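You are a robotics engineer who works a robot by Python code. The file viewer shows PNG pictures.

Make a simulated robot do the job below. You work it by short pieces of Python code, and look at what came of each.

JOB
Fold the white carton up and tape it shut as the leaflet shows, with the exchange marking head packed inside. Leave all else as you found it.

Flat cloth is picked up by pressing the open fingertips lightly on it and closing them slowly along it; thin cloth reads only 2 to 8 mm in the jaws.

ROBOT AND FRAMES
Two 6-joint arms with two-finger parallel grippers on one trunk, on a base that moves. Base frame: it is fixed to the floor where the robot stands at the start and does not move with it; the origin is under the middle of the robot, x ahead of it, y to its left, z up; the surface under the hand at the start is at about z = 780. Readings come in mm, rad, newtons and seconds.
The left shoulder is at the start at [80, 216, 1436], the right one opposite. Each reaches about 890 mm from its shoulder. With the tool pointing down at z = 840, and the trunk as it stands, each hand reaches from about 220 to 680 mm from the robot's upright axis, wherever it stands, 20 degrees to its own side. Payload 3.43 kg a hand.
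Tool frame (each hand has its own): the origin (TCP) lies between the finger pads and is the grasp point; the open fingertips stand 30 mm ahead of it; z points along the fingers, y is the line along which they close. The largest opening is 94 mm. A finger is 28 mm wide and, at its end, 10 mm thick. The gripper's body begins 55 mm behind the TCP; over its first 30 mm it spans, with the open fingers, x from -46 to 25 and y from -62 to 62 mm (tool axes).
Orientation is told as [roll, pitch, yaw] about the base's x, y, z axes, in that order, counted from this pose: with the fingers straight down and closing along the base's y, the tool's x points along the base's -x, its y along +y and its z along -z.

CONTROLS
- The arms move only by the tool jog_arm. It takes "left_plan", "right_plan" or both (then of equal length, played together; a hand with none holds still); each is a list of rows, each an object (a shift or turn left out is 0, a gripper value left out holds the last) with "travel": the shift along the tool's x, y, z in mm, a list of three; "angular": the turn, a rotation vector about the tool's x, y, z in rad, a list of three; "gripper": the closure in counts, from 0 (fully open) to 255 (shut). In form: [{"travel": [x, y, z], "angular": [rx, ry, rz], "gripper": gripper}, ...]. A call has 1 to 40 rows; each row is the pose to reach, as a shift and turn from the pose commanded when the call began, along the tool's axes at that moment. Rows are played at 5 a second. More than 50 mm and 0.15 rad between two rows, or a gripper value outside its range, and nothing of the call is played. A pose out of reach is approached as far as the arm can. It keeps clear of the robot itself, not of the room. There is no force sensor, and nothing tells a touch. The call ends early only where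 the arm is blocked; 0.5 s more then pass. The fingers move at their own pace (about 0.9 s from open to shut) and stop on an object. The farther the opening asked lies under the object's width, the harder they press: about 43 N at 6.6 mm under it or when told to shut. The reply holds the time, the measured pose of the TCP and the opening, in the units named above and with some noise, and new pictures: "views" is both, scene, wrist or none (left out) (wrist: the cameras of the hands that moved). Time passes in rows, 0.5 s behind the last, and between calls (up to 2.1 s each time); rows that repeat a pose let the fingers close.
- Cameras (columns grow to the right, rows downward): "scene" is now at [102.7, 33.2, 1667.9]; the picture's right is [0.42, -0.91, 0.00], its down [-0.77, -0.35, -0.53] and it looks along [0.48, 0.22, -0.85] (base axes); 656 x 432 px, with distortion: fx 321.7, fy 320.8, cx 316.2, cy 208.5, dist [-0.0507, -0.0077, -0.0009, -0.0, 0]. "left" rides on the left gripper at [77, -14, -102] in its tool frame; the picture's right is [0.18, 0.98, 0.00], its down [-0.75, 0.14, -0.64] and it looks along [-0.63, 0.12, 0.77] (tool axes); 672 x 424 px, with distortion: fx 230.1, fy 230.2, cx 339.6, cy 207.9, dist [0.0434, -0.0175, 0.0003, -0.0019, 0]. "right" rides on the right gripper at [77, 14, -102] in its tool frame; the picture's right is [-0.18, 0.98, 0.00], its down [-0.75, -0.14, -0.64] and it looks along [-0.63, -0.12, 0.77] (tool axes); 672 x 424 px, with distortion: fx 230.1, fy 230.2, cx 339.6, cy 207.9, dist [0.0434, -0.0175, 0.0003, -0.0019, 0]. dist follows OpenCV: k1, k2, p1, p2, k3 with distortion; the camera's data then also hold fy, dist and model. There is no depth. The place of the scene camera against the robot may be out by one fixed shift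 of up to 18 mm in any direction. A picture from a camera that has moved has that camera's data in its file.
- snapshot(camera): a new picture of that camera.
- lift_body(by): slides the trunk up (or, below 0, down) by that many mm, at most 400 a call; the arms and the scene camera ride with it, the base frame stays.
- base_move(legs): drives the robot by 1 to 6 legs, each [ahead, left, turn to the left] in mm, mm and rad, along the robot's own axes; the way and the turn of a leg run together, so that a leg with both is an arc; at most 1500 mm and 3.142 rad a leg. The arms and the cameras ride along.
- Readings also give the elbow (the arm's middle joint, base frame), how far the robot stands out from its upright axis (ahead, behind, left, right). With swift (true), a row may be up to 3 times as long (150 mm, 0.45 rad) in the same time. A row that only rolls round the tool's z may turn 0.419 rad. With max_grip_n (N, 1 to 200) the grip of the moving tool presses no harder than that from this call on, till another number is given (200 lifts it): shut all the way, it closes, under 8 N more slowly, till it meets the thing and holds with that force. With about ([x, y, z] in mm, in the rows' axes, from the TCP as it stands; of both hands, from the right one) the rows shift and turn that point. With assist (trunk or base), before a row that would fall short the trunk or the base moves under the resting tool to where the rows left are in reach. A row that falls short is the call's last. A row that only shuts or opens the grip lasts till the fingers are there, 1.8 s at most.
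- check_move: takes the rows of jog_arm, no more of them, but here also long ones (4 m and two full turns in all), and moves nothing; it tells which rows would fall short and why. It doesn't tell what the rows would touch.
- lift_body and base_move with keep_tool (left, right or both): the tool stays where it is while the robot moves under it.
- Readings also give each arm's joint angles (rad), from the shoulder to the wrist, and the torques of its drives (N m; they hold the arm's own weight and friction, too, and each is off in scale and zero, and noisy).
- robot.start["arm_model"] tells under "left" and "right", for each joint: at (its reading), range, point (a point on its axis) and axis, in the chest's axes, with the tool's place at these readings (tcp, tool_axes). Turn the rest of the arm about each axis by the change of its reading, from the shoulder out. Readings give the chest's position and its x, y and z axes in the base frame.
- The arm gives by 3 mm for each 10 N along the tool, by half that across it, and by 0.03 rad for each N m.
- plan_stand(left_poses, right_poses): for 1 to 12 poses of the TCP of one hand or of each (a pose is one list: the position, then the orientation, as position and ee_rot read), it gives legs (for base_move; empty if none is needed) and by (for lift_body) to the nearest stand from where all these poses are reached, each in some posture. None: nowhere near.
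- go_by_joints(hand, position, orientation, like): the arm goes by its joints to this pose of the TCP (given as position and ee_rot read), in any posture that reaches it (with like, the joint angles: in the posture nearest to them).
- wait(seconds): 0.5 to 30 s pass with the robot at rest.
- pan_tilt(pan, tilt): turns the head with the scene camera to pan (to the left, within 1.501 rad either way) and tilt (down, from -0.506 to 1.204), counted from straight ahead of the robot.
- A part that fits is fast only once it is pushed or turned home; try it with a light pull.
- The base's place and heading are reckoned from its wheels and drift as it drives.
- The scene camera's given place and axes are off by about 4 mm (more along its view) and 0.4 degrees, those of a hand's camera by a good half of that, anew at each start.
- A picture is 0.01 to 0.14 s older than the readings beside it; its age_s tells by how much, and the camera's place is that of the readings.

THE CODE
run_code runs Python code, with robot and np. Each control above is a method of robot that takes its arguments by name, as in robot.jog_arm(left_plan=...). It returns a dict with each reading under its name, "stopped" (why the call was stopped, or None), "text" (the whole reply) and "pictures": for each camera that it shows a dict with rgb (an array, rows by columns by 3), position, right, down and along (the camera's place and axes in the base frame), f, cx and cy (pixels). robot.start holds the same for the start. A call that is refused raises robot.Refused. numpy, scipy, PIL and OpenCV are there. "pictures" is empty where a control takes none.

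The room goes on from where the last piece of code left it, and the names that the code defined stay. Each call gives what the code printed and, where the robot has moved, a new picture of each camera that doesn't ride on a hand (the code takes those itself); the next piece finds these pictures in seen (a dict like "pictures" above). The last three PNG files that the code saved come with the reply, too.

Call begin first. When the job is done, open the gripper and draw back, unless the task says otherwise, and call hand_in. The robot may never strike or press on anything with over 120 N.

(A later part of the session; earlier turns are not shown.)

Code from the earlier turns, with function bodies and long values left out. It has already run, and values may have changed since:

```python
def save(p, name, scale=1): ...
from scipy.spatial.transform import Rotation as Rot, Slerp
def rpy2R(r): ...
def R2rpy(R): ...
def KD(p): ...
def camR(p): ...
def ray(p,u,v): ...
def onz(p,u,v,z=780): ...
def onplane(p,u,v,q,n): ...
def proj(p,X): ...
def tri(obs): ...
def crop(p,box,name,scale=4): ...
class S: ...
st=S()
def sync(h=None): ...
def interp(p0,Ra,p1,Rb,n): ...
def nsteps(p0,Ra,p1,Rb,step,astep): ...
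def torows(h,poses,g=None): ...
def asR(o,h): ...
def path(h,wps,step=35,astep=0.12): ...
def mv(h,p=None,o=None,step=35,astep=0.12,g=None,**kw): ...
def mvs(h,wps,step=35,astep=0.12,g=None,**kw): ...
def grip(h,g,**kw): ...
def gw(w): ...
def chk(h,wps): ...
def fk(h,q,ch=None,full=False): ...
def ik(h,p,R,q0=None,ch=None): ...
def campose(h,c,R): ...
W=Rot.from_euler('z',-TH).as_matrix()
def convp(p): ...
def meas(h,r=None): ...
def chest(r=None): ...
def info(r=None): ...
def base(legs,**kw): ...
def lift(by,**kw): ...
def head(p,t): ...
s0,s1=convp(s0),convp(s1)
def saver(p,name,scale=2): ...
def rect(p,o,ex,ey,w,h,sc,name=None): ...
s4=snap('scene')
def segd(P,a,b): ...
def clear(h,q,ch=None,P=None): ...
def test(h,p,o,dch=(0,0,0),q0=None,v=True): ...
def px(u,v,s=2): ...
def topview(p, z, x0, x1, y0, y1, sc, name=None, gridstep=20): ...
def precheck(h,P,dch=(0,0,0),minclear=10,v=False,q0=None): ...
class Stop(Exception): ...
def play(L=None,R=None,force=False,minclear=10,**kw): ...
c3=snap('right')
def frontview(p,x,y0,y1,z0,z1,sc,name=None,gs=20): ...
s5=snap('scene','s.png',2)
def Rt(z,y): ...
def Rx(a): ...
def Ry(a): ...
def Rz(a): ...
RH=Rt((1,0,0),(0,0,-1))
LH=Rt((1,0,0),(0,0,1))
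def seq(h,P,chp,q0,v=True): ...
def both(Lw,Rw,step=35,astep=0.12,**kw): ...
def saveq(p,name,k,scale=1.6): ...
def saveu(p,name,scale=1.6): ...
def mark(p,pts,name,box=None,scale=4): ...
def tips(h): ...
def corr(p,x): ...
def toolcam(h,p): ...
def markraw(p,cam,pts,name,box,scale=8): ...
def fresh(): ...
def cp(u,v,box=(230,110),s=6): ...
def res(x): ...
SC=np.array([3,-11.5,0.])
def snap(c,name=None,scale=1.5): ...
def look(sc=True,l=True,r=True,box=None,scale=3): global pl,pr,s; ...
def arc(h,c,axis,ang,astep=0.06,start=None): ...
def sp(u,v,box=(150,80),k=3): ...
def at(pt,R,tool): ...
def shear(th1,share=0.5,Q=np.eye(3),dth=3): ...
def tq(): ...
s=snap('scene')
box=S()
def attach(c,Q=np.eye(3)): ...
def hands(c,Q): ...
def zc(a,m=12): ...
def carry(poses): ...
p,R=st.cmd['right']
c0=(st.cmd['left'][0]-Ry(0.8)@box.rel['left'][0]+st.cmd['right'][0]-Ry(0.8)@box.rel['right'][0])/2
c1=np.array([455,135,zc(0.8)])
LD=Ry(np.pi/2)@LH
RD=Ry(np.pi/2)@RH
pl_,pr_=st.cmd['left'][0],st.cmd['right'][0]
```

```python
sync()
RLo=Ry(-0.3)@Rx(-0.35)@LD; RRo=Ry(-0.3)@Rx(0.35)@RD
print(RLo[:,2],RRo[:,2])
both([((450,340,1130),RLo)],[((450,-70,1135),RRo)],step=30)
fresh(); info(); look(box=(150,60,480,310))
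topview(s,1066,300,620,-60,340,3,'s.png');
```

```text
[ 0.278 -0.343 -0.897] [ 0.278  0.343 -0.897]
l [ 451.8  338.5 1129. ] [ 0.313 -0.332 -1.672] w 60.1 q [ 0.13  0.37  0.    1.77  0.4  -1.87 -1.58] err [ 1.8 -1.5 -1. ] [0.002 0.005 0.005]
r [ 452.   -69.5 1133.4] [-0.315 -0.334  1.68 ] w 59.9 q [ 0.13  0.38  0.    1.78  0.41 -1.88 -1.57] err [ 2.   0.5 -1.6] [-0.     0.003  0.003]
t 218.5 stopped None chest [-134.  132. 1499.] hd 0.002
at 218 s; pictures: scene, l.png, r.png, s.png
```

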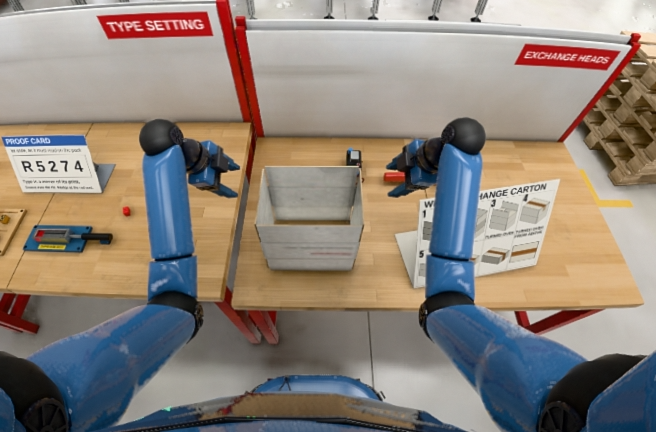

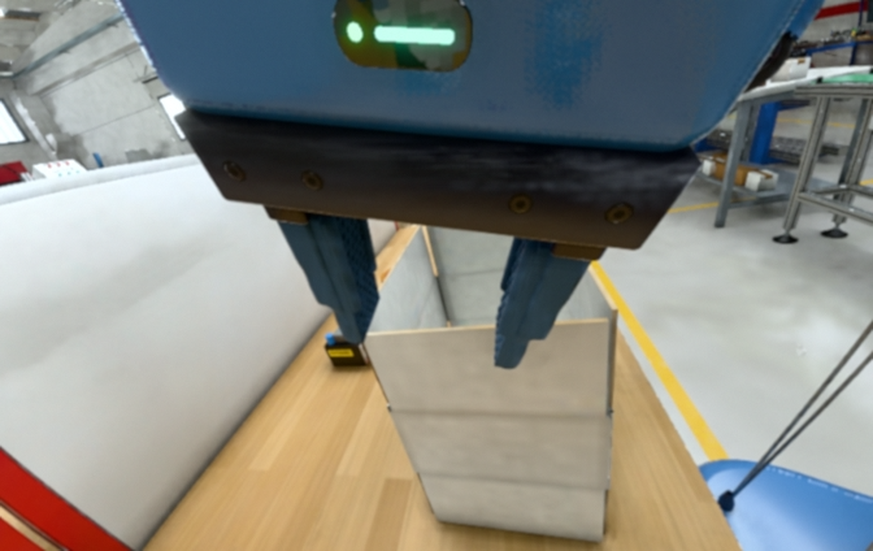

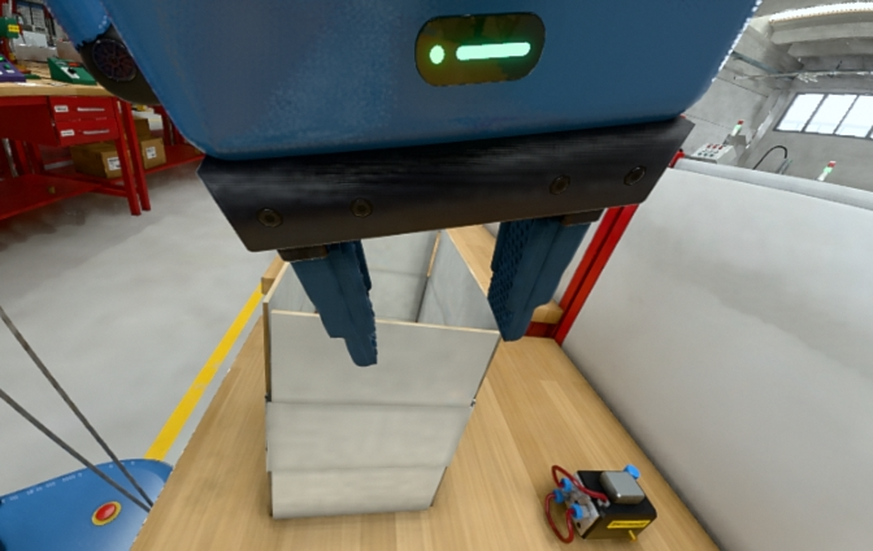

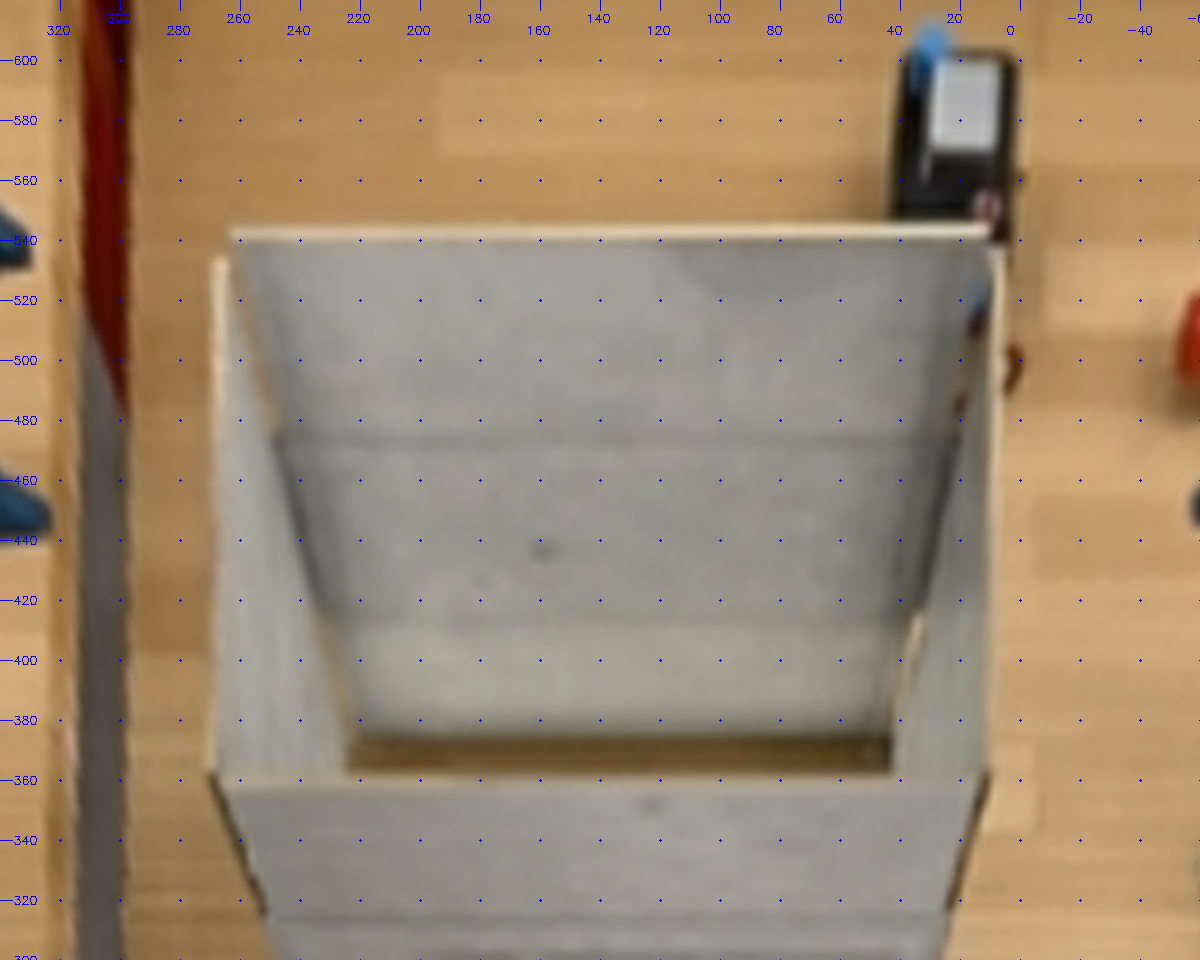

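```python
def flap_pose(hinge,inw,alpha,tau,Rbase,r_in=77,half=14,off=2.0,toolaxis='x'):
    # hinge: point on the crease; inw: horizontal unit vector into the box; alpha: fold from upright; tau: tool lean toward inw
    inw=np.array(inw,float); up=np.array([0,0,1.]); ax=np.cross(up,inw)
    R=Rot.from_rotvec(-ax*tau).as_matrix()@Rbase
    d=up*np.cos(alpha)+inw*np.sin(alpha); n=up*np.sin(alpha)-inw*np.cos(alpha)
    e=R@(Rbase.T@inw)   # finger's inward direction
    if alpha<np.pi/2-tau: tipc=np.array(hinge)+d*r_in+n*off-e*half
    else: tipc=np.array(hinge)+d*(r_in-2*half)+n*off+e*half
    return tipc-R[:,2]*30,R
HL=np.array([452,267.5,970.5]);HR=np.array([452,8.5,970.5])
def tau_m(a): return np.interp(np.degrees(a),[0,60,100,140],[0.75,0.5,0.3,0.25])
def minors(degs):
    A=np.radians(degs)
    return [flap_pose(HL,(0,-1,0),a,tau_m(a),LD) for a in A],[flap_pose(HR,(0,1,0),a,tau_m(a),RD) for a in A]
L,R=minors([-15,0,30,60,90,120,135])
print(L[1][1][:,2])
seq('left',L,chest()[0],st.last['left_joint angles']);seq('right',R,chest()[0],st.last['right_joint angles']);
```

```text
[ 0.    -0.682 -0.732]
l [ 452.  320. 1057.] [ 0.22  0.48  0.    1.25  0.76 -1.83 -1.62] e 0.0 m 0.17 elb [ 274.  259. -305.] wr [ 586.  328. -292.] cl 378
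l [ 452.  300. 1060.] [ 0.18  0.47  0.    1.28  0.76 -1.82 -1.58] e 0.0 m 0.19 elb [ 272.  251. -307.] wr [ 586.  308. -289.] cl 358
l [ 452.  260. 1054.] [ 0.06  0.45  0.    1.34  0.64 -1.78 -1.49] e 0.0 m 0.22 elb [ 269.  228. -311.] wr [ 586.  248. -278.] cl 321
l [ 452.  228. 1030.] [-0.04  0.44  0.    1.32  0.51 -1.72 -1.44] e 0.0 m 0.29 elb [ 268.  208. -312.] wr [ 586.  195. -289.] cl 295
l [ 452.  216. 1005.] [-0.12  0.45  0.    1.27  0.35 -1.67 -1.41] e 0.0 m 0.34 elb [ 269.  193. -310.] wr [ 586.  154. -301.] cl 290
l [452. 219. 980.] [-0.14  0.45  0.    1.19  0.27 -1.61 -1.41] e 0.0 m 0.4 elb [ 270.  188. -309.] wr [ 586.  142. -321.] cl 299
l [452. 225. 970.] [-0.14  0.45  0.    1.16  0.25 -1.58 -1.43] e 0.0 m 0.42 elb [ 270.  189. -309.] wr [ 586.  146. -331.] cl 308
r [ 452.  -44. 1057.] [ 0.19  0.47  0.    1.26  0.76 -1.82 -1.6 ] e 0.0 m 0.19 elb [ 273. -254. -306.] wr [ 586. -316. -292.] cl -2
r [ 452.  -24. 1060.] [ 0.16  0.46  0.    1.29  0.76 -1.81 -1.56] e 0.0 m 0.2 elb [ 271. -246. -308.] wr [ 586. -296. -289.] cl 0
r [ 452.   16. 1054.] [ 0.04  0.44  0.    1.35  0.64 -1.77 -1.47] e 0.0 m 0.24 elb [ 268. -223. -311.] wr [ 586. -235. -278.] cl 16
r [ 452.   48. 1030.] [-0.07  0.44  0.    1.31  0.5  -1.7  -1.42] e 0.0 m 0.3 elb [ 268. -203. -311.] wr [ 586. -183. -289.] cl 38
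r [ 452.   60. 1005.] [-0.14  0.45  0.    1.26  0.35 -1.65 -1.39] e 0.0 m 0.35 elb [ 270. -188. -309.] wr [ 586. -142. -301.] cl 55
r [452.  57. 980.] [-0.17  0.46  0.    1.18  0.27 -1.6  -1.39] e 0.0 m 0.41 elb [ 271. -183. -308.] wr [ 586. -130. -321.] cl 53
r [452.  51. 970.] [-0.16  0.46  0.    1.15  0.25 -1.57 -1.4 ] e 0.0 m 0.43 elb [ 271. -185. -308.] wr [ 586. -133. -331.] cl 46
at 218 s; pictures: none, as the robot has not moved
```

```python
s4c=dict(s4); s4c['position']=s4['position']+SC; s5c=dict(s5); s5c['position']=s5['position']+SC
s1c=dict(s1); s1c['position']=s1['position']+W@SC
print(tri([(s5c,838/2,368/2),(s1c,474/2,508/2),(c3,*px(1108,127))]))
print(tri([(s5c,1114/2,330/2),(s1c,683/2,301/2),(s,559,179)]))
print(onz(s5c,828/2,550/2),onz(s5c,1068/2,507/2),onz(s5c,788/2,446/2))
def tau_m(a): return np.interp(np.degrees(a),[0,60,100,140],[0.35,0.3,0.3,0.25])
def minors(degs):
    A=np.radians(degs); f=lambda a: Ry(-np.interp(np.degrees(a),[0,50,90],[0.15,0.1,0]))
    return [flap_pose(HL,(0,-1,0),a,tau_m(a),f(a)@LD) for a in A],[flap_pose(HR,(0,1,0),a,tau_m(a),f(a)@RD) for a in A]
L,R=minors([-15,0,30,60,90,120,135])
seq('left',L,chest()[0],st.last['left_joint angles']);seq('right',R,chest()[0],st.last['right_joint angles']);
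```

```text
(array([ 447.714, -146.172, 1046.238]), [2.4, 1.8, 2.0])
(array([ 517.009, -549.489, 1050.224]), [1.6, 1.6, 0.5])
[ 303.721 -178.849  780.   ] [ 373.947 -585.012  780.   ] [ 488.021 -139.99   780.   ]
l [ 448.  313. 1067.] [ 0.07  0.37  0.    1.59  0.37 -1.8  -1.51] e 0.0 m 0.2 elb [ 243.  228. -325.] wr [ 551.  250. -241.] cl 381
l [ 448.  293. 1071.] [ 0.03  0.37  0.    1.6   0.36 -1.8  -1.46] e 0.0 m 0.21 elb [ 244.  221. -325.] wr [ 551.  230. -238.] cl 361
l [ 448.  254. 1062.] [-0.06  0.38  0.    1.55  0.32 -1.78 -1.4 ] e 0.0 m 0.23 elb [ 249.  205. -322.] wr [ 558.  187. -244.] cl 322
l [ 450.  224. 1035.] [-0.13  0.41  0.    1.44  0.29 -1.72 -1.37] e 0.0 m 0.29 elb [ 255.  193. -318.] wr [ 569.  153. -269.] cl 296
l [ 452.  214. 1005.] [-0.14  0.45  0.    1.27  0.3  -1.67 -1.39] e 0.0 m 0.33 elb [ 270.  188. -309.] wr [ 586.  143. -298.] cl 290
l [452. 219. 980.] [-0.14  0.45  0.    1.19  0.27 -1.61 -1.41] e 0.0 m 0.4 elb [ 270.  188. -309.] wr [ 586.  142. -321.] cl 299
l [452. 225. 970.] [-0.14  0.45  0.    1.16  0.25 -1.58 -1.43] e 0.0 m 0.42 elb [ 270.  189. -309.] wr [ 586.  146. -331.] cl 308
r [ 448.  -37. 1067.] [ 0.05  0.36  0.    1.59  0.36 -1.8  -1.48] e 0.0 m 0.21 elb [ 243. -223. -325.] wr [ 551. -238. -241.] cl 39
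r [ 448.  -17. 1071.] [ 0.01  0.36  0.    1.6   0.36 -1.79 -1.44] e 0.0 m 0.22 elb [ 244. -217. -325.] wr [ 551. -218. -238.] cl 57
r [ 448.   22. 1062.] [-0.09  0.38  0.    1.55  0.32 -1.77 -1.38] e 0.0 m 0.24 elb [ 249. -201. -322.] wr [ 558. -174. -244.] cl 65
r [ 450.   52. 1035.] [-0.15  0.41  0.    1.43  0.29 -1.71 -1.35] e 0.0 m 0.3 elb [ 256. -188. -317.] wr [ 569. -140. -269.] cl 67
r [ 452.   62. 1005.] [-0.17  0.46  0.    1.26  0.3  -1.66 -1.37] e 0.0 m 0.34 elb [ 271. -183. -308.] wr [ 586. -130. -298.] cl 62
r [452.  57. 980.] [-0.17  0.46  0.    1.18  0.27 -1.6  -1.39] e 0.0 m 0.41 elb [ 271. -183. -308.] wr [ 586. -130. -321.] cl 53
r [452.  51. 970.] [-0.16  0.46  0.    1.15  0.25 -1.57 -1.4 ] e 0.0 m 0.43 elb [ 271. -185. -308.] wr [ 586. -133. -331.] cl 46
at 218 s; pictures: none, as the robot has not moved
```

```python
LT1=np.array([447.7,-146,1048.]);LT2=np.array([517,-549.5,1050.]);LB1=np.array([303.7,-178.8,780]);LB2=np.array([374,-585,780.])
LPTS=np.array([LB1+(LB2-LB1)*a+((LT1-LB1)*(1-a)+(LT2-LB2)*a)*b for a in np.linspace(0,1,22) for b in np.linspace(0,1,16)])
sync()
L,R=minors([-12])
both([(L[0][0]+[0,0,35],L[0][1]),L[0]],[(R[0][0]+[0,0,35],R[0][1]),R[0]],step=12,gl=255,gr=255); info()
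L,R=minors(np.arange(-8,61,4)); play(L=L,R=R); info()
look(box=(150,60,480,310))
```

```text
l [ 446.   309.2 1069.4] [ 0.153 -0.351 -1.578] w 0.0 q [ 0.06  0.37  0.    1.6   0.37 -1.81 -1.5 ] err [-1.5  0.4  0.9] [-0.001 -0.003 -0.006]
r [ 447.1  -33.5 1069.1] [-0.148 -0.351  1.57 ] w 0.0 q [ 0.05  0.36  0.    1.6   0.36 -1.8  -1.47] err [-0.4 -0.7  0.6] [ 0.001  0.002 -0.   ]
t 220.3 stopped None chest [-134.  132. 1499.] hd 0.002
l [ 448.8  224.  1036.9] [ 0.076 -0.296 -1.574] w 0.0 q [-0.13  0.41  0.    1.44  0.29 -1.73 -1.37] err [-0.9  0.   1.7] [ 0.004 -0.001 -0.003]
r [ 451.    49.2 1038.4] [-0.074 -0.301  1.567] w 0.0 q [-0.14  0.41  0.    1.44  0.29 -1.72 -1.34] err [ 1.3 -2.8  3.2] [ 0.001  0.001 -0.004]
t 224.2 stopped None chest [-135.  132. 1499.] hd 0.002
at 224 s; pictures: scene, l.png, r.png, s.png
```

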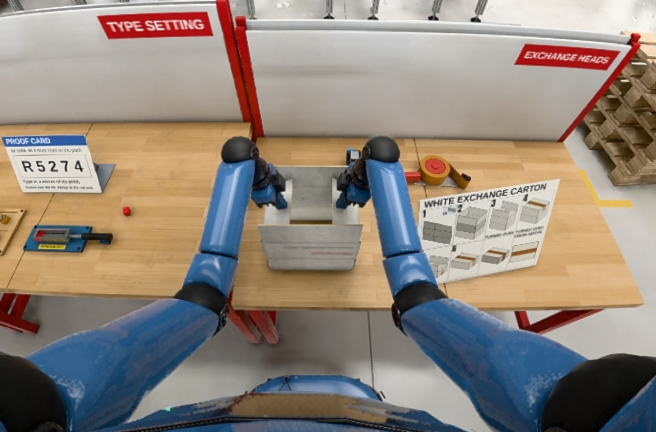

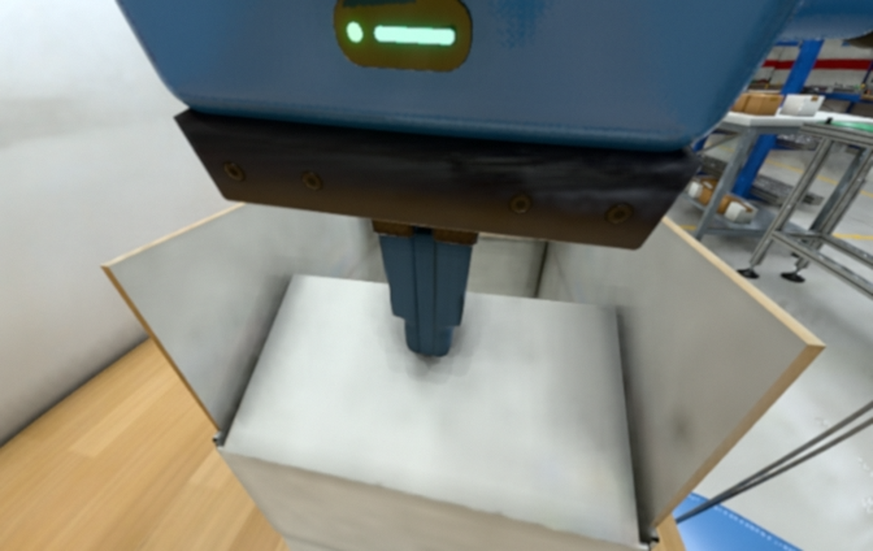

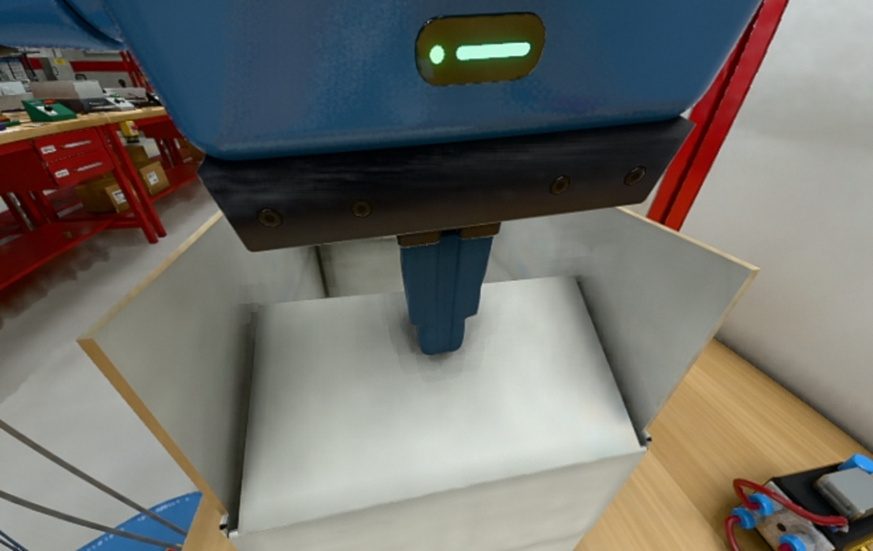

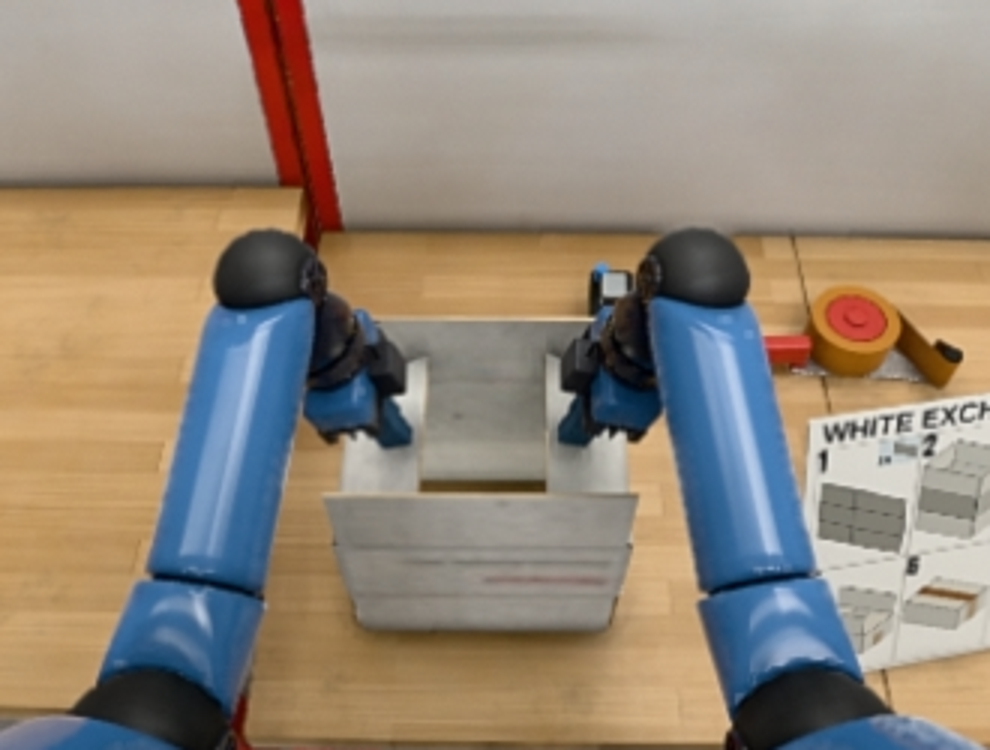

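```python
L,R=minors(np.arange(64,121,4)); play(L=L,R=R); info()
pl=snap('left'); saveu(pl,'l0.png',1.3)
L,R=minors(np.arange(114,55,-6)); play(L=L,R=R); fresh(); info()
pl=snap('left'); pr=snap('right'); s=snap('scene')
def flapmarks(H,inw,degs,hw=87,ln=91):
    inw=np.array(inw,float); ax=np.cross([0,0,1.],inw); pts=[]
    for a in np.radians(degs):
        d=np.array([0,0,1.])*np.cos(a)+inw*np.sin(a); n=np.array([0,0,1.])*np.sin(a)-inw*np.cos(a)
        pts+=[H+d*ln+n*1.5+ax*k for k in(-hw,hw)]
    return pts+[H+ax*hw,H-ax*hw]
mark(pl,flapmarks(HL,(0,-1,0),[60,70,80,90,100]),'l.png',(100,0,600,260),2.6)
mark(pr,flapmarks(HR,(0,1,0),[60,70,80,90,100]),'r.png',(100,0,600,260),2.6)
```

```text
l [450.1 219.5 983.3] [ 0.003 -0.282 -1.579] w 0.0 q [-0.15  0.45  0.    1.21  0.28 -1.62 -1.42] err [-1.9  0.8  2.9] [-0.007 -0.003 -0.007]
r [450.9  57.4 983.7] [-0.002 -0.284  1.572] w 0.0 q [-0.16  0.46  0.    1.2   0.28 -1.61 -1.39] err [-1.1  0.1  3.3] [ 0.009 -0.002  0.001]
t 227.6 stopped None chest [-135.  132. 1499.] hd 0.002
l [ 449.9  224.8 1036.6] [ 0.072 -0.297 -1.57 ] w 0.0 q [-0.13  0.41  0.    1.44  0.29 -1.73 -1.37] err [0.1 0.7 1.4] [ 0.003  0.003 -0.   ]
r [ 449.1   51.6 1035.9] [-0.076 -0.297  1.568] w 0.0 q [-0.15  0.41  0.    1.44  0.28 -1.72 -1.35] err [-0.6 -0.3  0.7] [-0.003 -0.001 -0.003]
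t 230.5 stopped None chest [-135.  132. 1499.] hd 0.002
at 230 s; pictures: scene, l0.png, l.png, r.png
```

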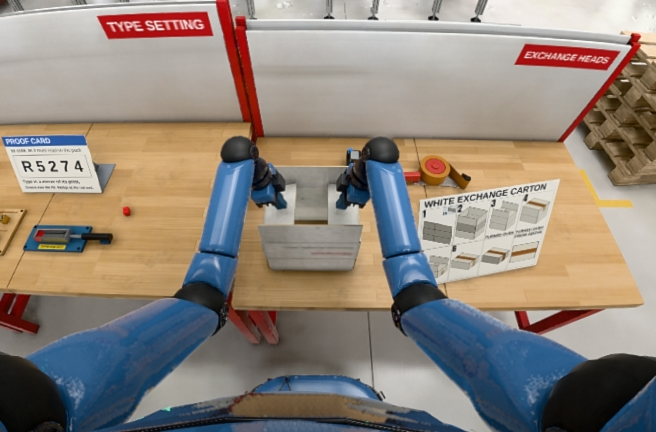

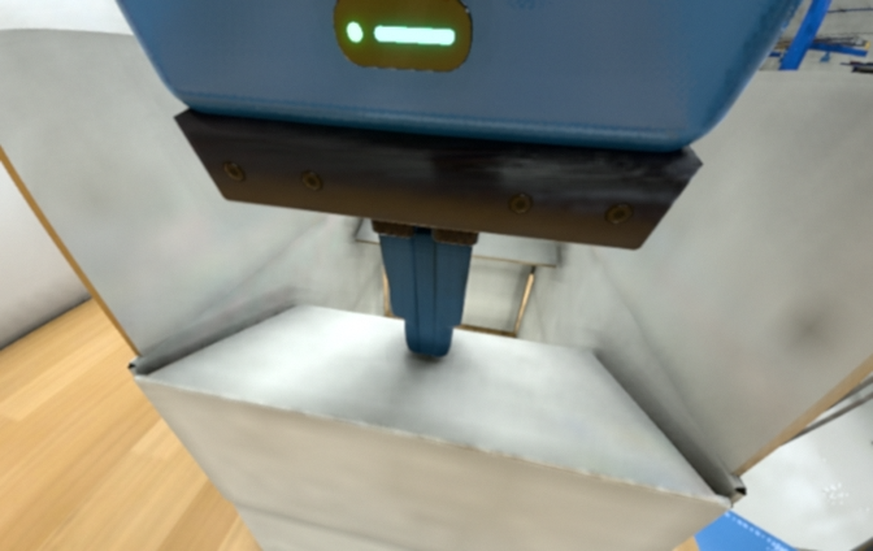

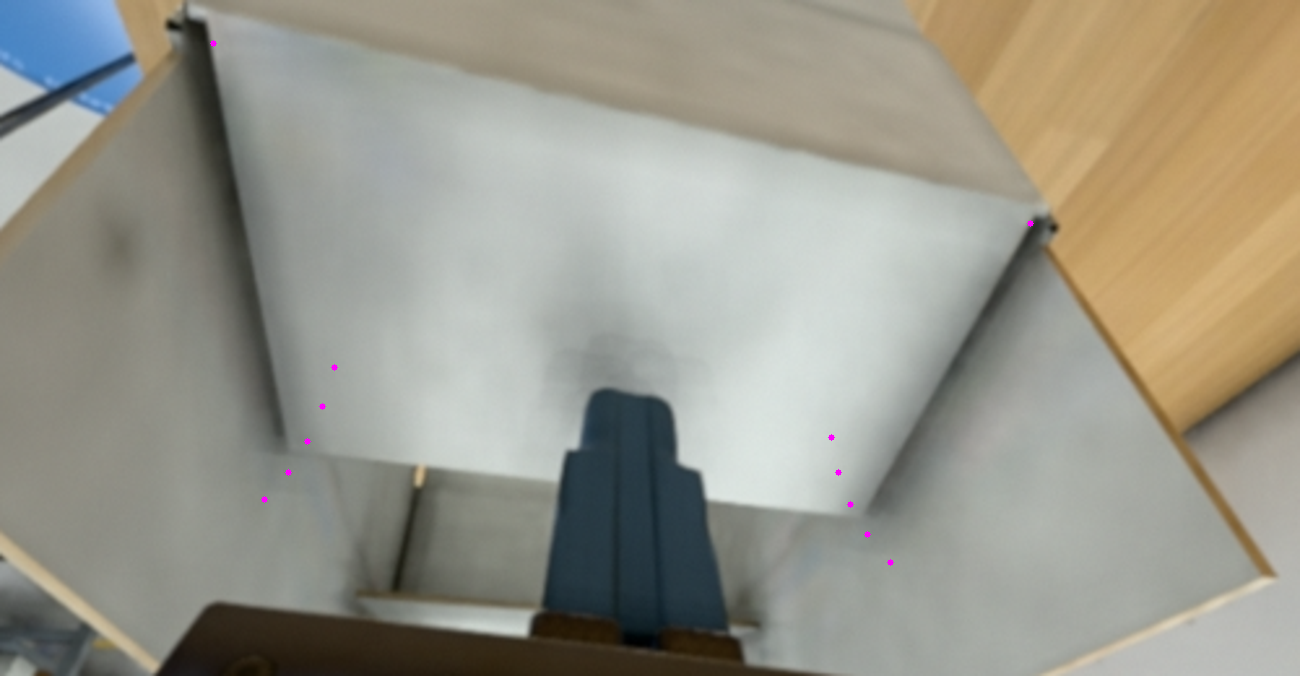

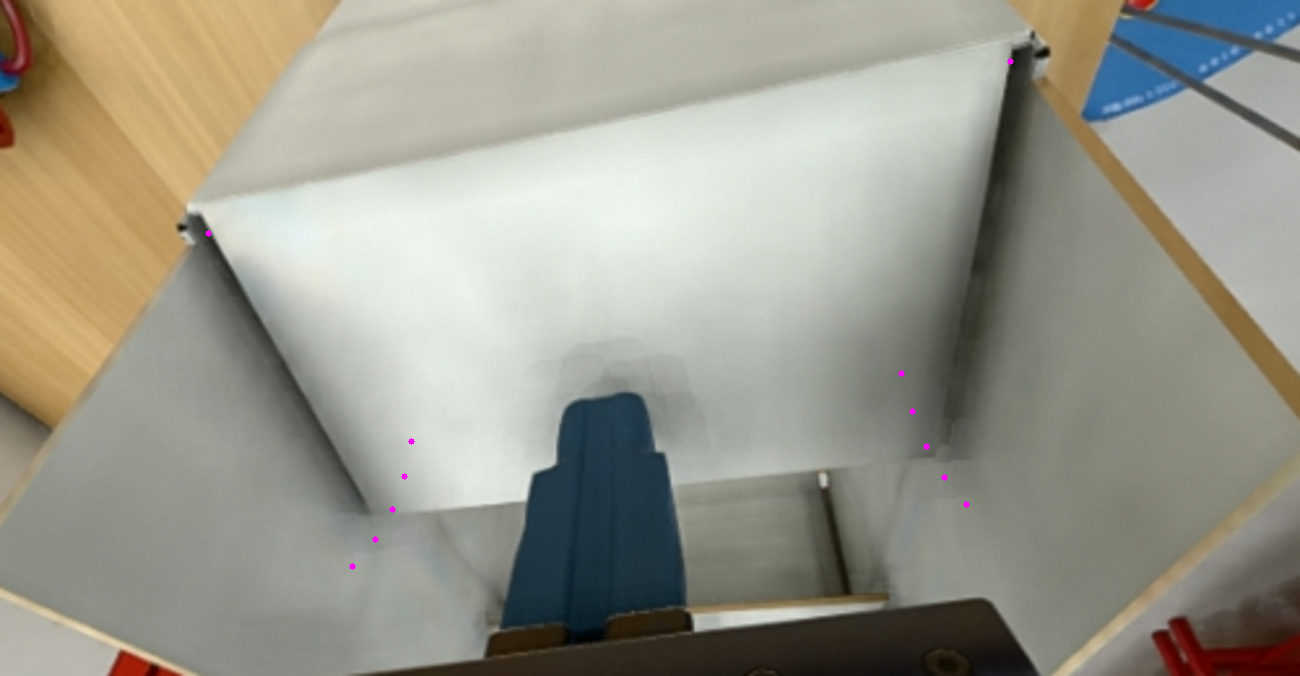

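```python
L,R=minors(list(np.arange(66,121,6))+[124,128,131,134]); play(L=L,R=R); info()
L,R=minors(np.arange(128,59,-6)); play(L=L,R=R); fresh(); info()
pl=snap('left'); pr=snap('right'); s=snap('scene')
mark(pl,flapmarks(HL,(0,-1,0),[60,70,80,90,100]),'l.png',(100,0,600,260),2.6)
mark(pr,flapmarks(HR,(0,1,0),[60,70,80,90,100]),'r.png',(100,0,600,260),2.6)
crop(s,(230,130,400,290),'s.png',6)
```

```text
l [448.8 225.7 973.6] [ 0.003 -0.26  -1.575] w 0.0 q [-0.14  0.45  0.    1.18  0.26 -1.6  -1.43] err [-3.2  0.7  3.1] [-0.003 -0.003 -0.003]
r [452.3  50.9 973.3] [-0.005 -0.267  1.572] w 0.0 q [-0.15  0.46  0.    1.17  0.26 -1.58 -1.4 ] err [ 0.3 -0.1  2.8] [ 0.01  -0.005 -0.   ]
t 233.7 stopped None chest [-135.  132. 1499.] hd 0.002
l [ 449.2  223.6 1033.6] [ 0.071 -0.296 -1.578] w 0.0 q [-0.14  0.41  0.    1.43  0.29 -1.72 -1.38] err [-0.7  0.9  0.7] [ 0.004 -0.001 -0.007]
r [ 450.7   52.2 1034.4] [-0.073 -0.303  1.569] w 0.0 q [-0.15  0.41  0.    1.43  0.29 -1.71 -1.35] err [ 0.8 -1.1  1.5] [ 0.003 -0.003 -0.003]
t 237.1 stopped None chest [-135.  132. 1499.] hd 0.002
at 237 s; pictures: scene, l.png, r.png, s.png
```

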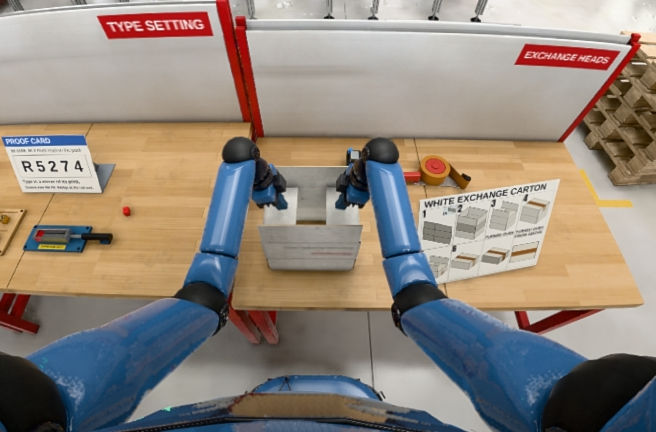

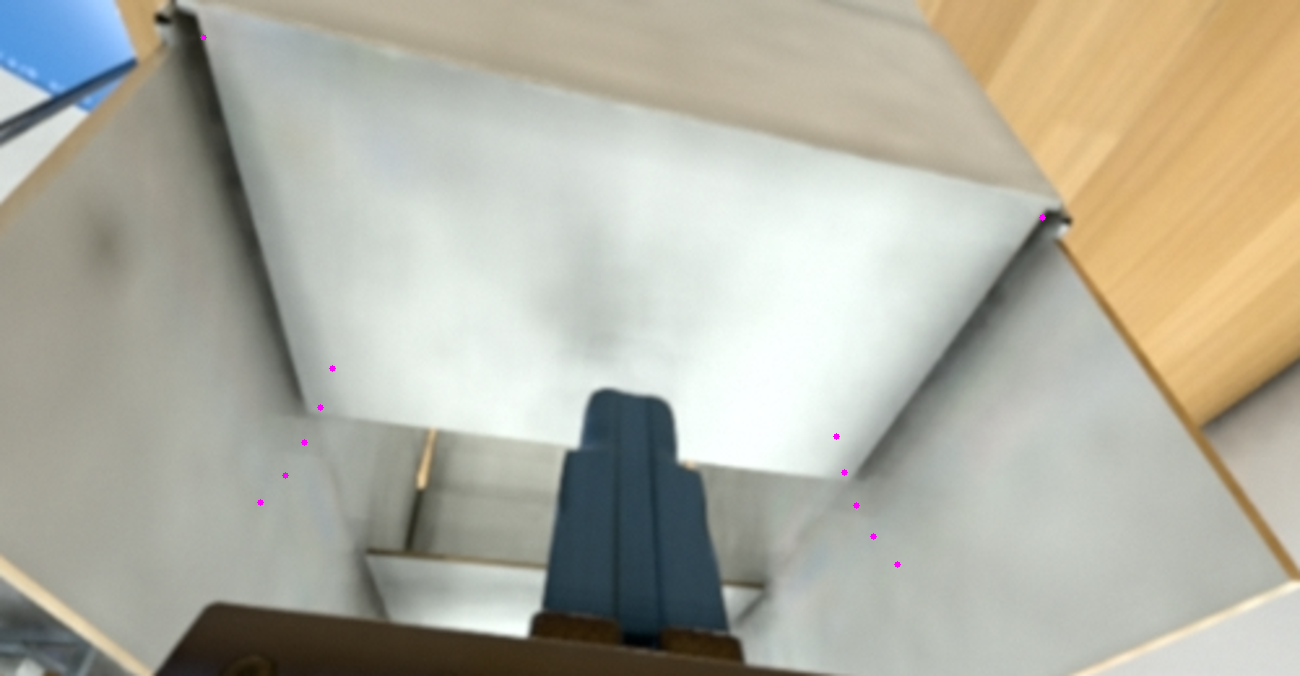

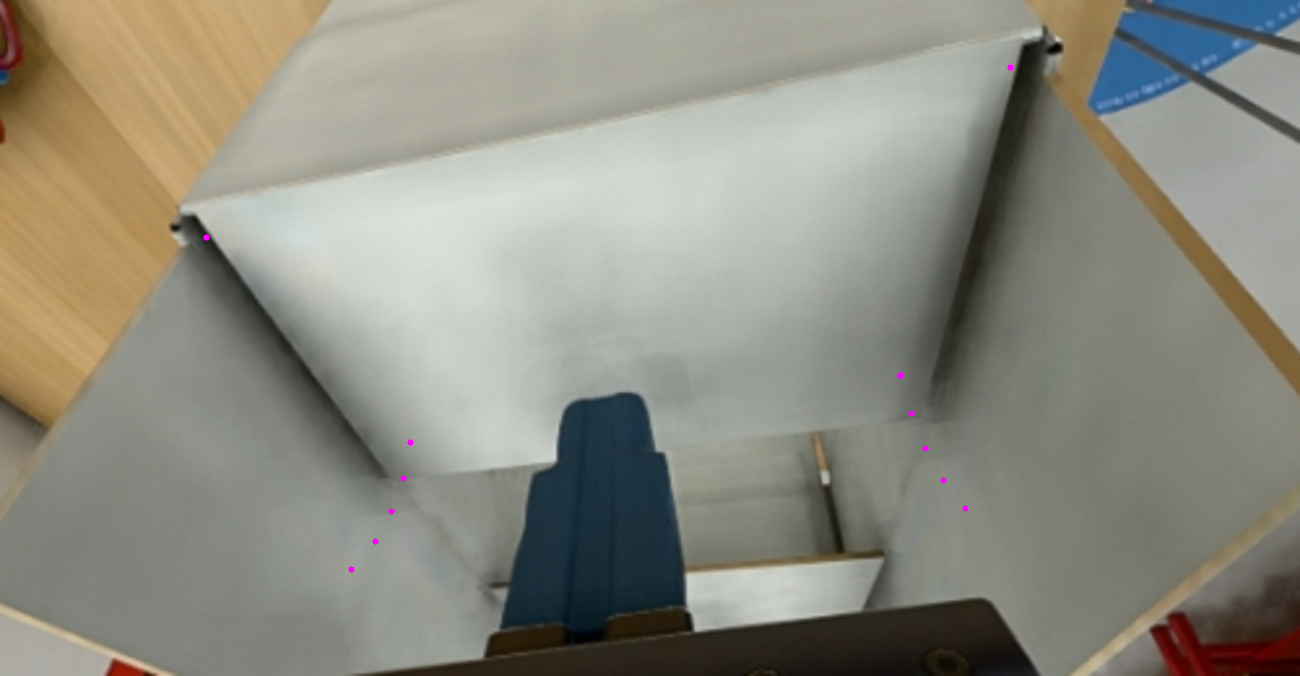

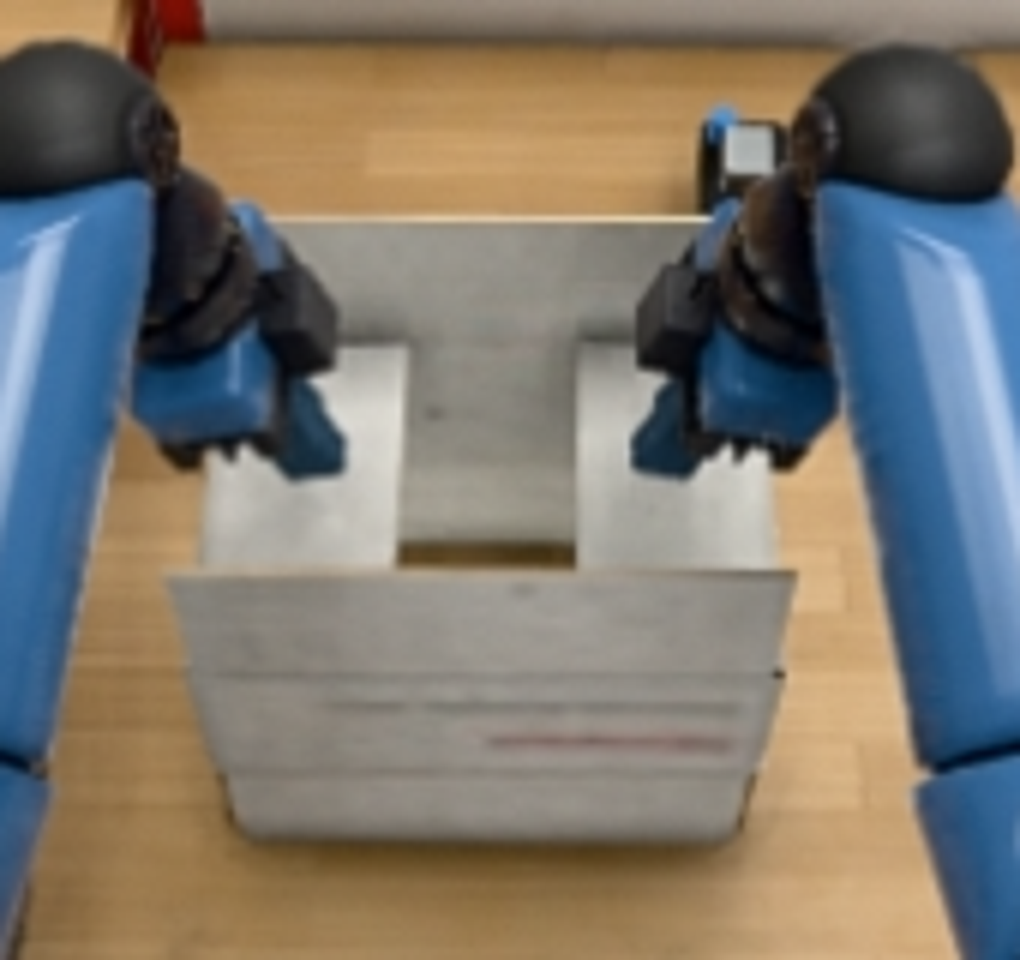

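```python
sync()
both([((447,240,1115),Ry(-0.35)@Rx(-0.3)@LD),((430,420,1130),Ry(-0.4)@Rx(-0.3)@LD)],[((447,60,1115),Ry(-0.35)@Rx(0.2)@RD),((540,138,1120),Ry(-0.2)@RD)],step=25,gr=gw(50))
fresh(); info(); pr=snap('right'); s=snap('scene')
topview(pr,1066,440,620,0,280,4,'r.png');
for a in np.linspace(0,-np.pi/2,5):
    c=np.array([451.5,138,0])+np.array([10,52,0])*(-a/(np.pi/2)); test('right',c+Rz(a)@np.array([91,0,1036.]),Rz(a)@RD)
```

```text
l [ 427.7  420.  1126.1] [ 0.417 -0.281 -1.687] w 0.0 q [ 0.31  0.3   0.    1.85  0.43 -1.84 -1.76] err [-2.3 -0.  -3.9] [-0.005  0.     0.004]
r [ 540.7  139.  1119.8] [-0.201  0.001  1.572] w 49.5 q [-0.38  0.78  0.    1.08 -0.08 -1.67 -1.2 ] err [ 0.7  1.  -0.2] [-0.001 -0.001  0.001]
t 240.5 stopped None chest [-134.  132. 1498.] hd 0.002
r [ 542.  138. 1036.] q [-0.35  1.08  0.    0.22  0.   -1.3  -1.21] err 1.2 0.003 margin 0.18 elbow [ 263.   34. 1362.] {'up': 341, 'fore': 286, 'hand': 237, 'cam': 204, 'fing': 244}
r [ 538.  116. 1036.] q [-0.32  0.93  0.    0.54  0.   -1.47 -0.85] err 0.0 0.0 margin 0.51 elbow [ 242.   16. 1311.] {'up': 306, 'fore': 260, 'hand': 216, 'cam': 186, 'fing': 222}
r [ 521.  100. 1036.] q [-0.3   0.79  0.    0.8   0.   -1.59 -0.48] err 0.0 0.0 margin 0.41 elbow [ 217.    3. 1271.] {'up': 288, 'fore': 240, 'hand': 195, 'cam': 185, 'fing': 201}
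r [ 494.   93. 1036.] q [-0.31  0.67  0.    1.02  0.   -1.69 -0.08] err 0.0 0.0 margin 0.31 elbow [ 189.   -5. 1239.] {'up': 285, 'fore': 232, 'hand': 182, 'cam': 207, 'fing': 188}
r [ 462.   99. 1036.] q [-0.34  0.57  0.    1.2   0.   -1.77  0.34] err 0.0 0.0 margin 0.24 elbow [ 161.   -7. 1214.] {'up': 294, 'fore': 237, 'hand': 184, 'cam': 246, 'fing': 190}
at 241 s; pictures: scene, r.png
```

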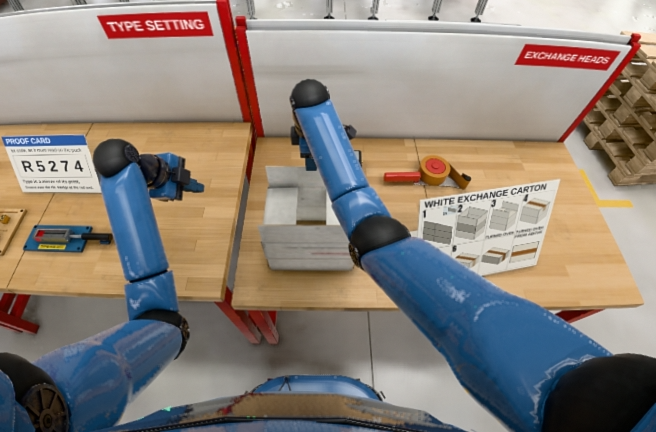

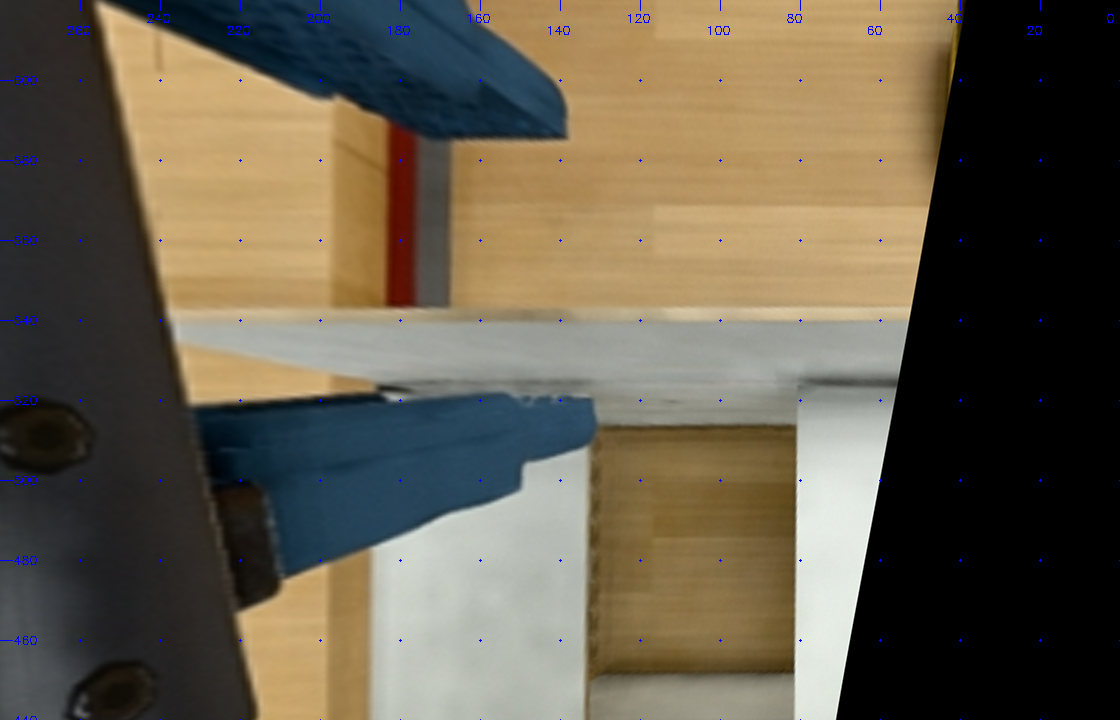

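```python
mvs('right',[((541,108,1085),Ry(-0.08)@RD),((541.5,108,1041),RD)],step=12); grip('right',255); info()
c0=np.array([451.5,138,0]); rel=np.array([90,-30,1041.])
P=[(c0+np.array([10,52,0])*t+Rz(-t*np.pi/2)@rel+[0,0,min(2,t*30)],Rz(-t*np.pi/2)@RD) for t in np.linspace(0,1,31)[1:]]
play(R=P); mv('right',P[-1][0]-[0,0,2]); info()
grip('right',gw(50)); p=st.cmd['right'][0]
mvs('right',[(p+[0,0,30],(0,-0.12,0)),(p+[0,0,90],(0,-0.35,0))],step=12); fresh(); info()
s=snap('scene'); topview(s,1066,280,640,20,380,3,'s.png');
```

```text
l [ 427.7  419.4 1126.2] [ 0.419 -0.28  -1.689] w 0.0 q [ 0.31  0.3   0.    1.85  0.43 -1.84 -1.76] err [-2.3 -0.6 -3.8] [-0.005 -0.002  0.002]
r [ 541.3  108.6 1039.9] [-0.002  0.004  1.572] w 6.8 q [-0.31  0.93  0.    0.55 -0.   -1.48 -1.26] err [-0.2  0.6 -1.1] [-0.004 -0.002  0.001]
t 244.1 stopped None chest [-134.  131. 1498.] hd 0.002
l [ 429.9  419.8 1127.5] [ 0.419 -0.28  -1.689] w 0.0 q [ 0.31  0.3   0.    1.85  0.43 -1.84 -1.76] err [-0.1 -0.2 -2.5] [-0.005 -0.002  0.002]
r [ 431.5   99.1 1041.1] [-0.004  0.005  0.004] w 6.8 q [-0.36  0.49  0.    1.36 -0.   -1.85  0.36] err [-0.  -0.9  0.1] [-0.004  0.005  0.004]
t 251.5 stopped None chest [-134.  131. 1499.] hd 0.002
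l [ 429.9  420.  1127.6] [ 0.419 -0.28  -1.689] w 0.0 q [ 0.31  0.3   0.    1.85  0.43 -1.84 -1.76] err [-0.1 -0.  -2.4] [-0.005 -0.002  0.002]
r [ 431.3  101.2 1131.1] [ 0.002 -0.348  0.004] w 50.3 q [-0.41  0.39  0.    1.78 -0.14 -1.84  0.35] err [-0.2  1.2  0.1] [0.002 0.002 0.005]
t 255.0 stopped None chest [-135.  131. 1499.] hd 0.002
at 255 s; pictures: scene, s.png
```

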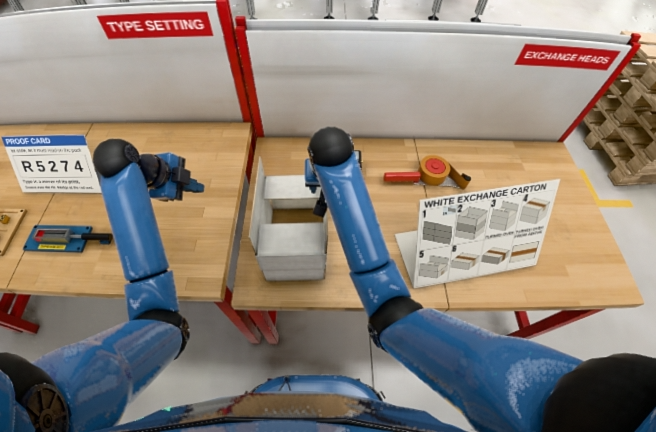

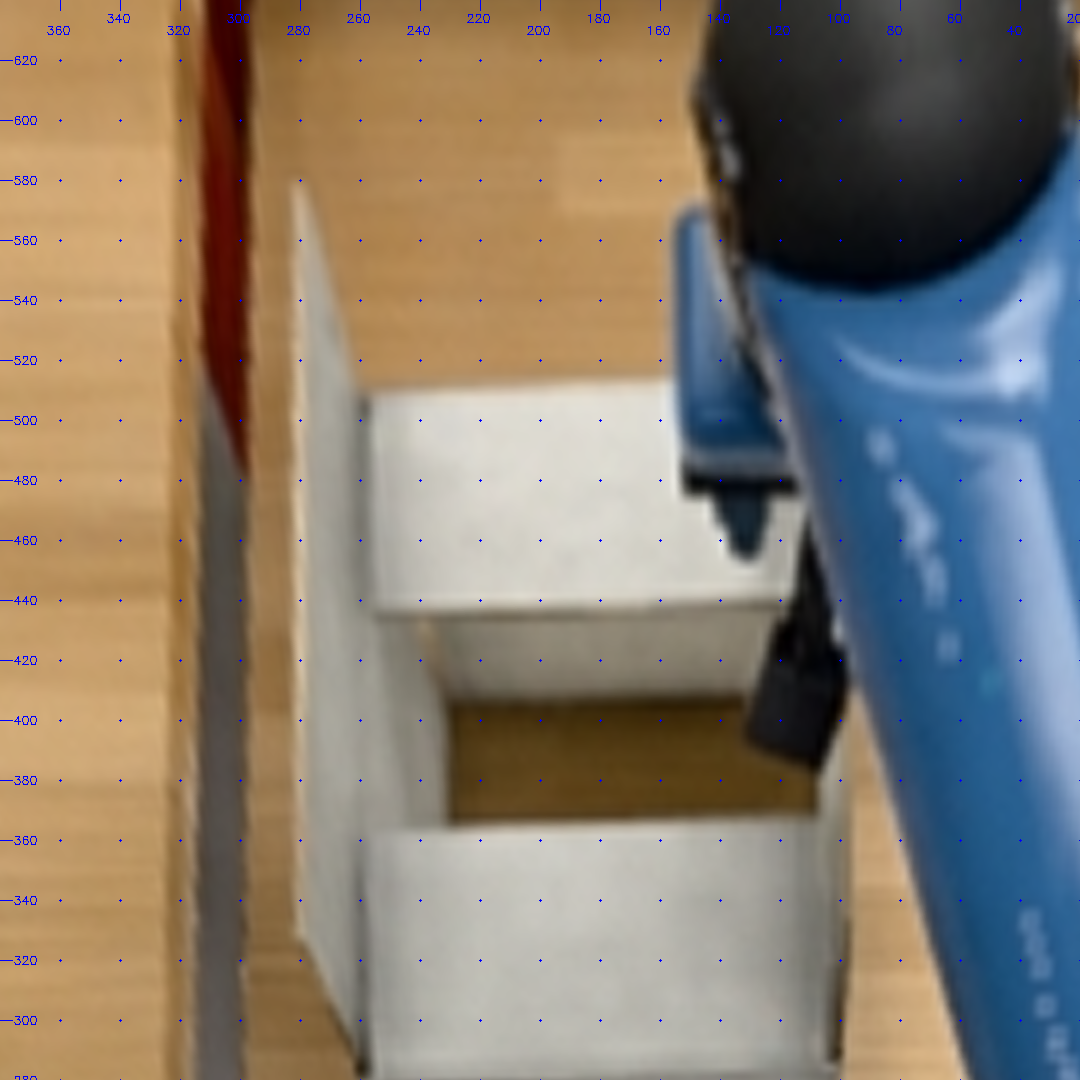

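```python
base([[30,58,0]])
both([((455,385,1125),Ry(-0.3)@Rx(-0.35)@LD)],[((455,60,1140),(0,-0.35,0.3))],step=30)
mv('right',(455,-5,1130),Ry(-0.3)@Rx(0.35)@RD,astep=0.14)
fresh(); sync(); info()
pl=snap('left');pr=snap('right');s=snap('scene'); saveu(pl,'l.png',1.6); saveu(pr,'r.png',1.6)
topview(s,972,280,640,20,380,3,'s.png');
```

```text
l [ 460.5  485.4 1123.2] [ 0.416 -0.286 -1.688] w 0.0 q [ 0.31  0.3   0.    1.85  0.43 -1.84 -1.76] err [0. 0. 0.] [0. 0. 0.]
r [ 465.3  166.2 1130. ] [-0.003 -0.343  0.006] w 50.3 q [-0.41  0.39  0.    1.78 -0.14 -1.84  0.35] err [0. 0. 0.] [0. 0. 0.]
t 256.6 stopped None chest [-101.  198. 1498.] hd 0.009
l [ 453.   380.6 1129.6] [ 0.323 -0.327 -1.676] w 0.0 q [ 0.09  0.29  0.    1.89  0.39 -1.89 -1.54] err [0. 0. 0.] [0. 0. 0.]
r [ 453.1  -10.8 1129.9] [-0.321 -0.339  1.676] w 50.3 q [ 0.14  0.29  0.    1.89  0.42 -1.9  -1.56] err [0. 0. 0.] [0. 0. 0.]
t 262.2 stopped None chest [-104.  192. 1497.] hd 0.009
at 262 s; pictures: scene, l.png, r.png, s.png
```

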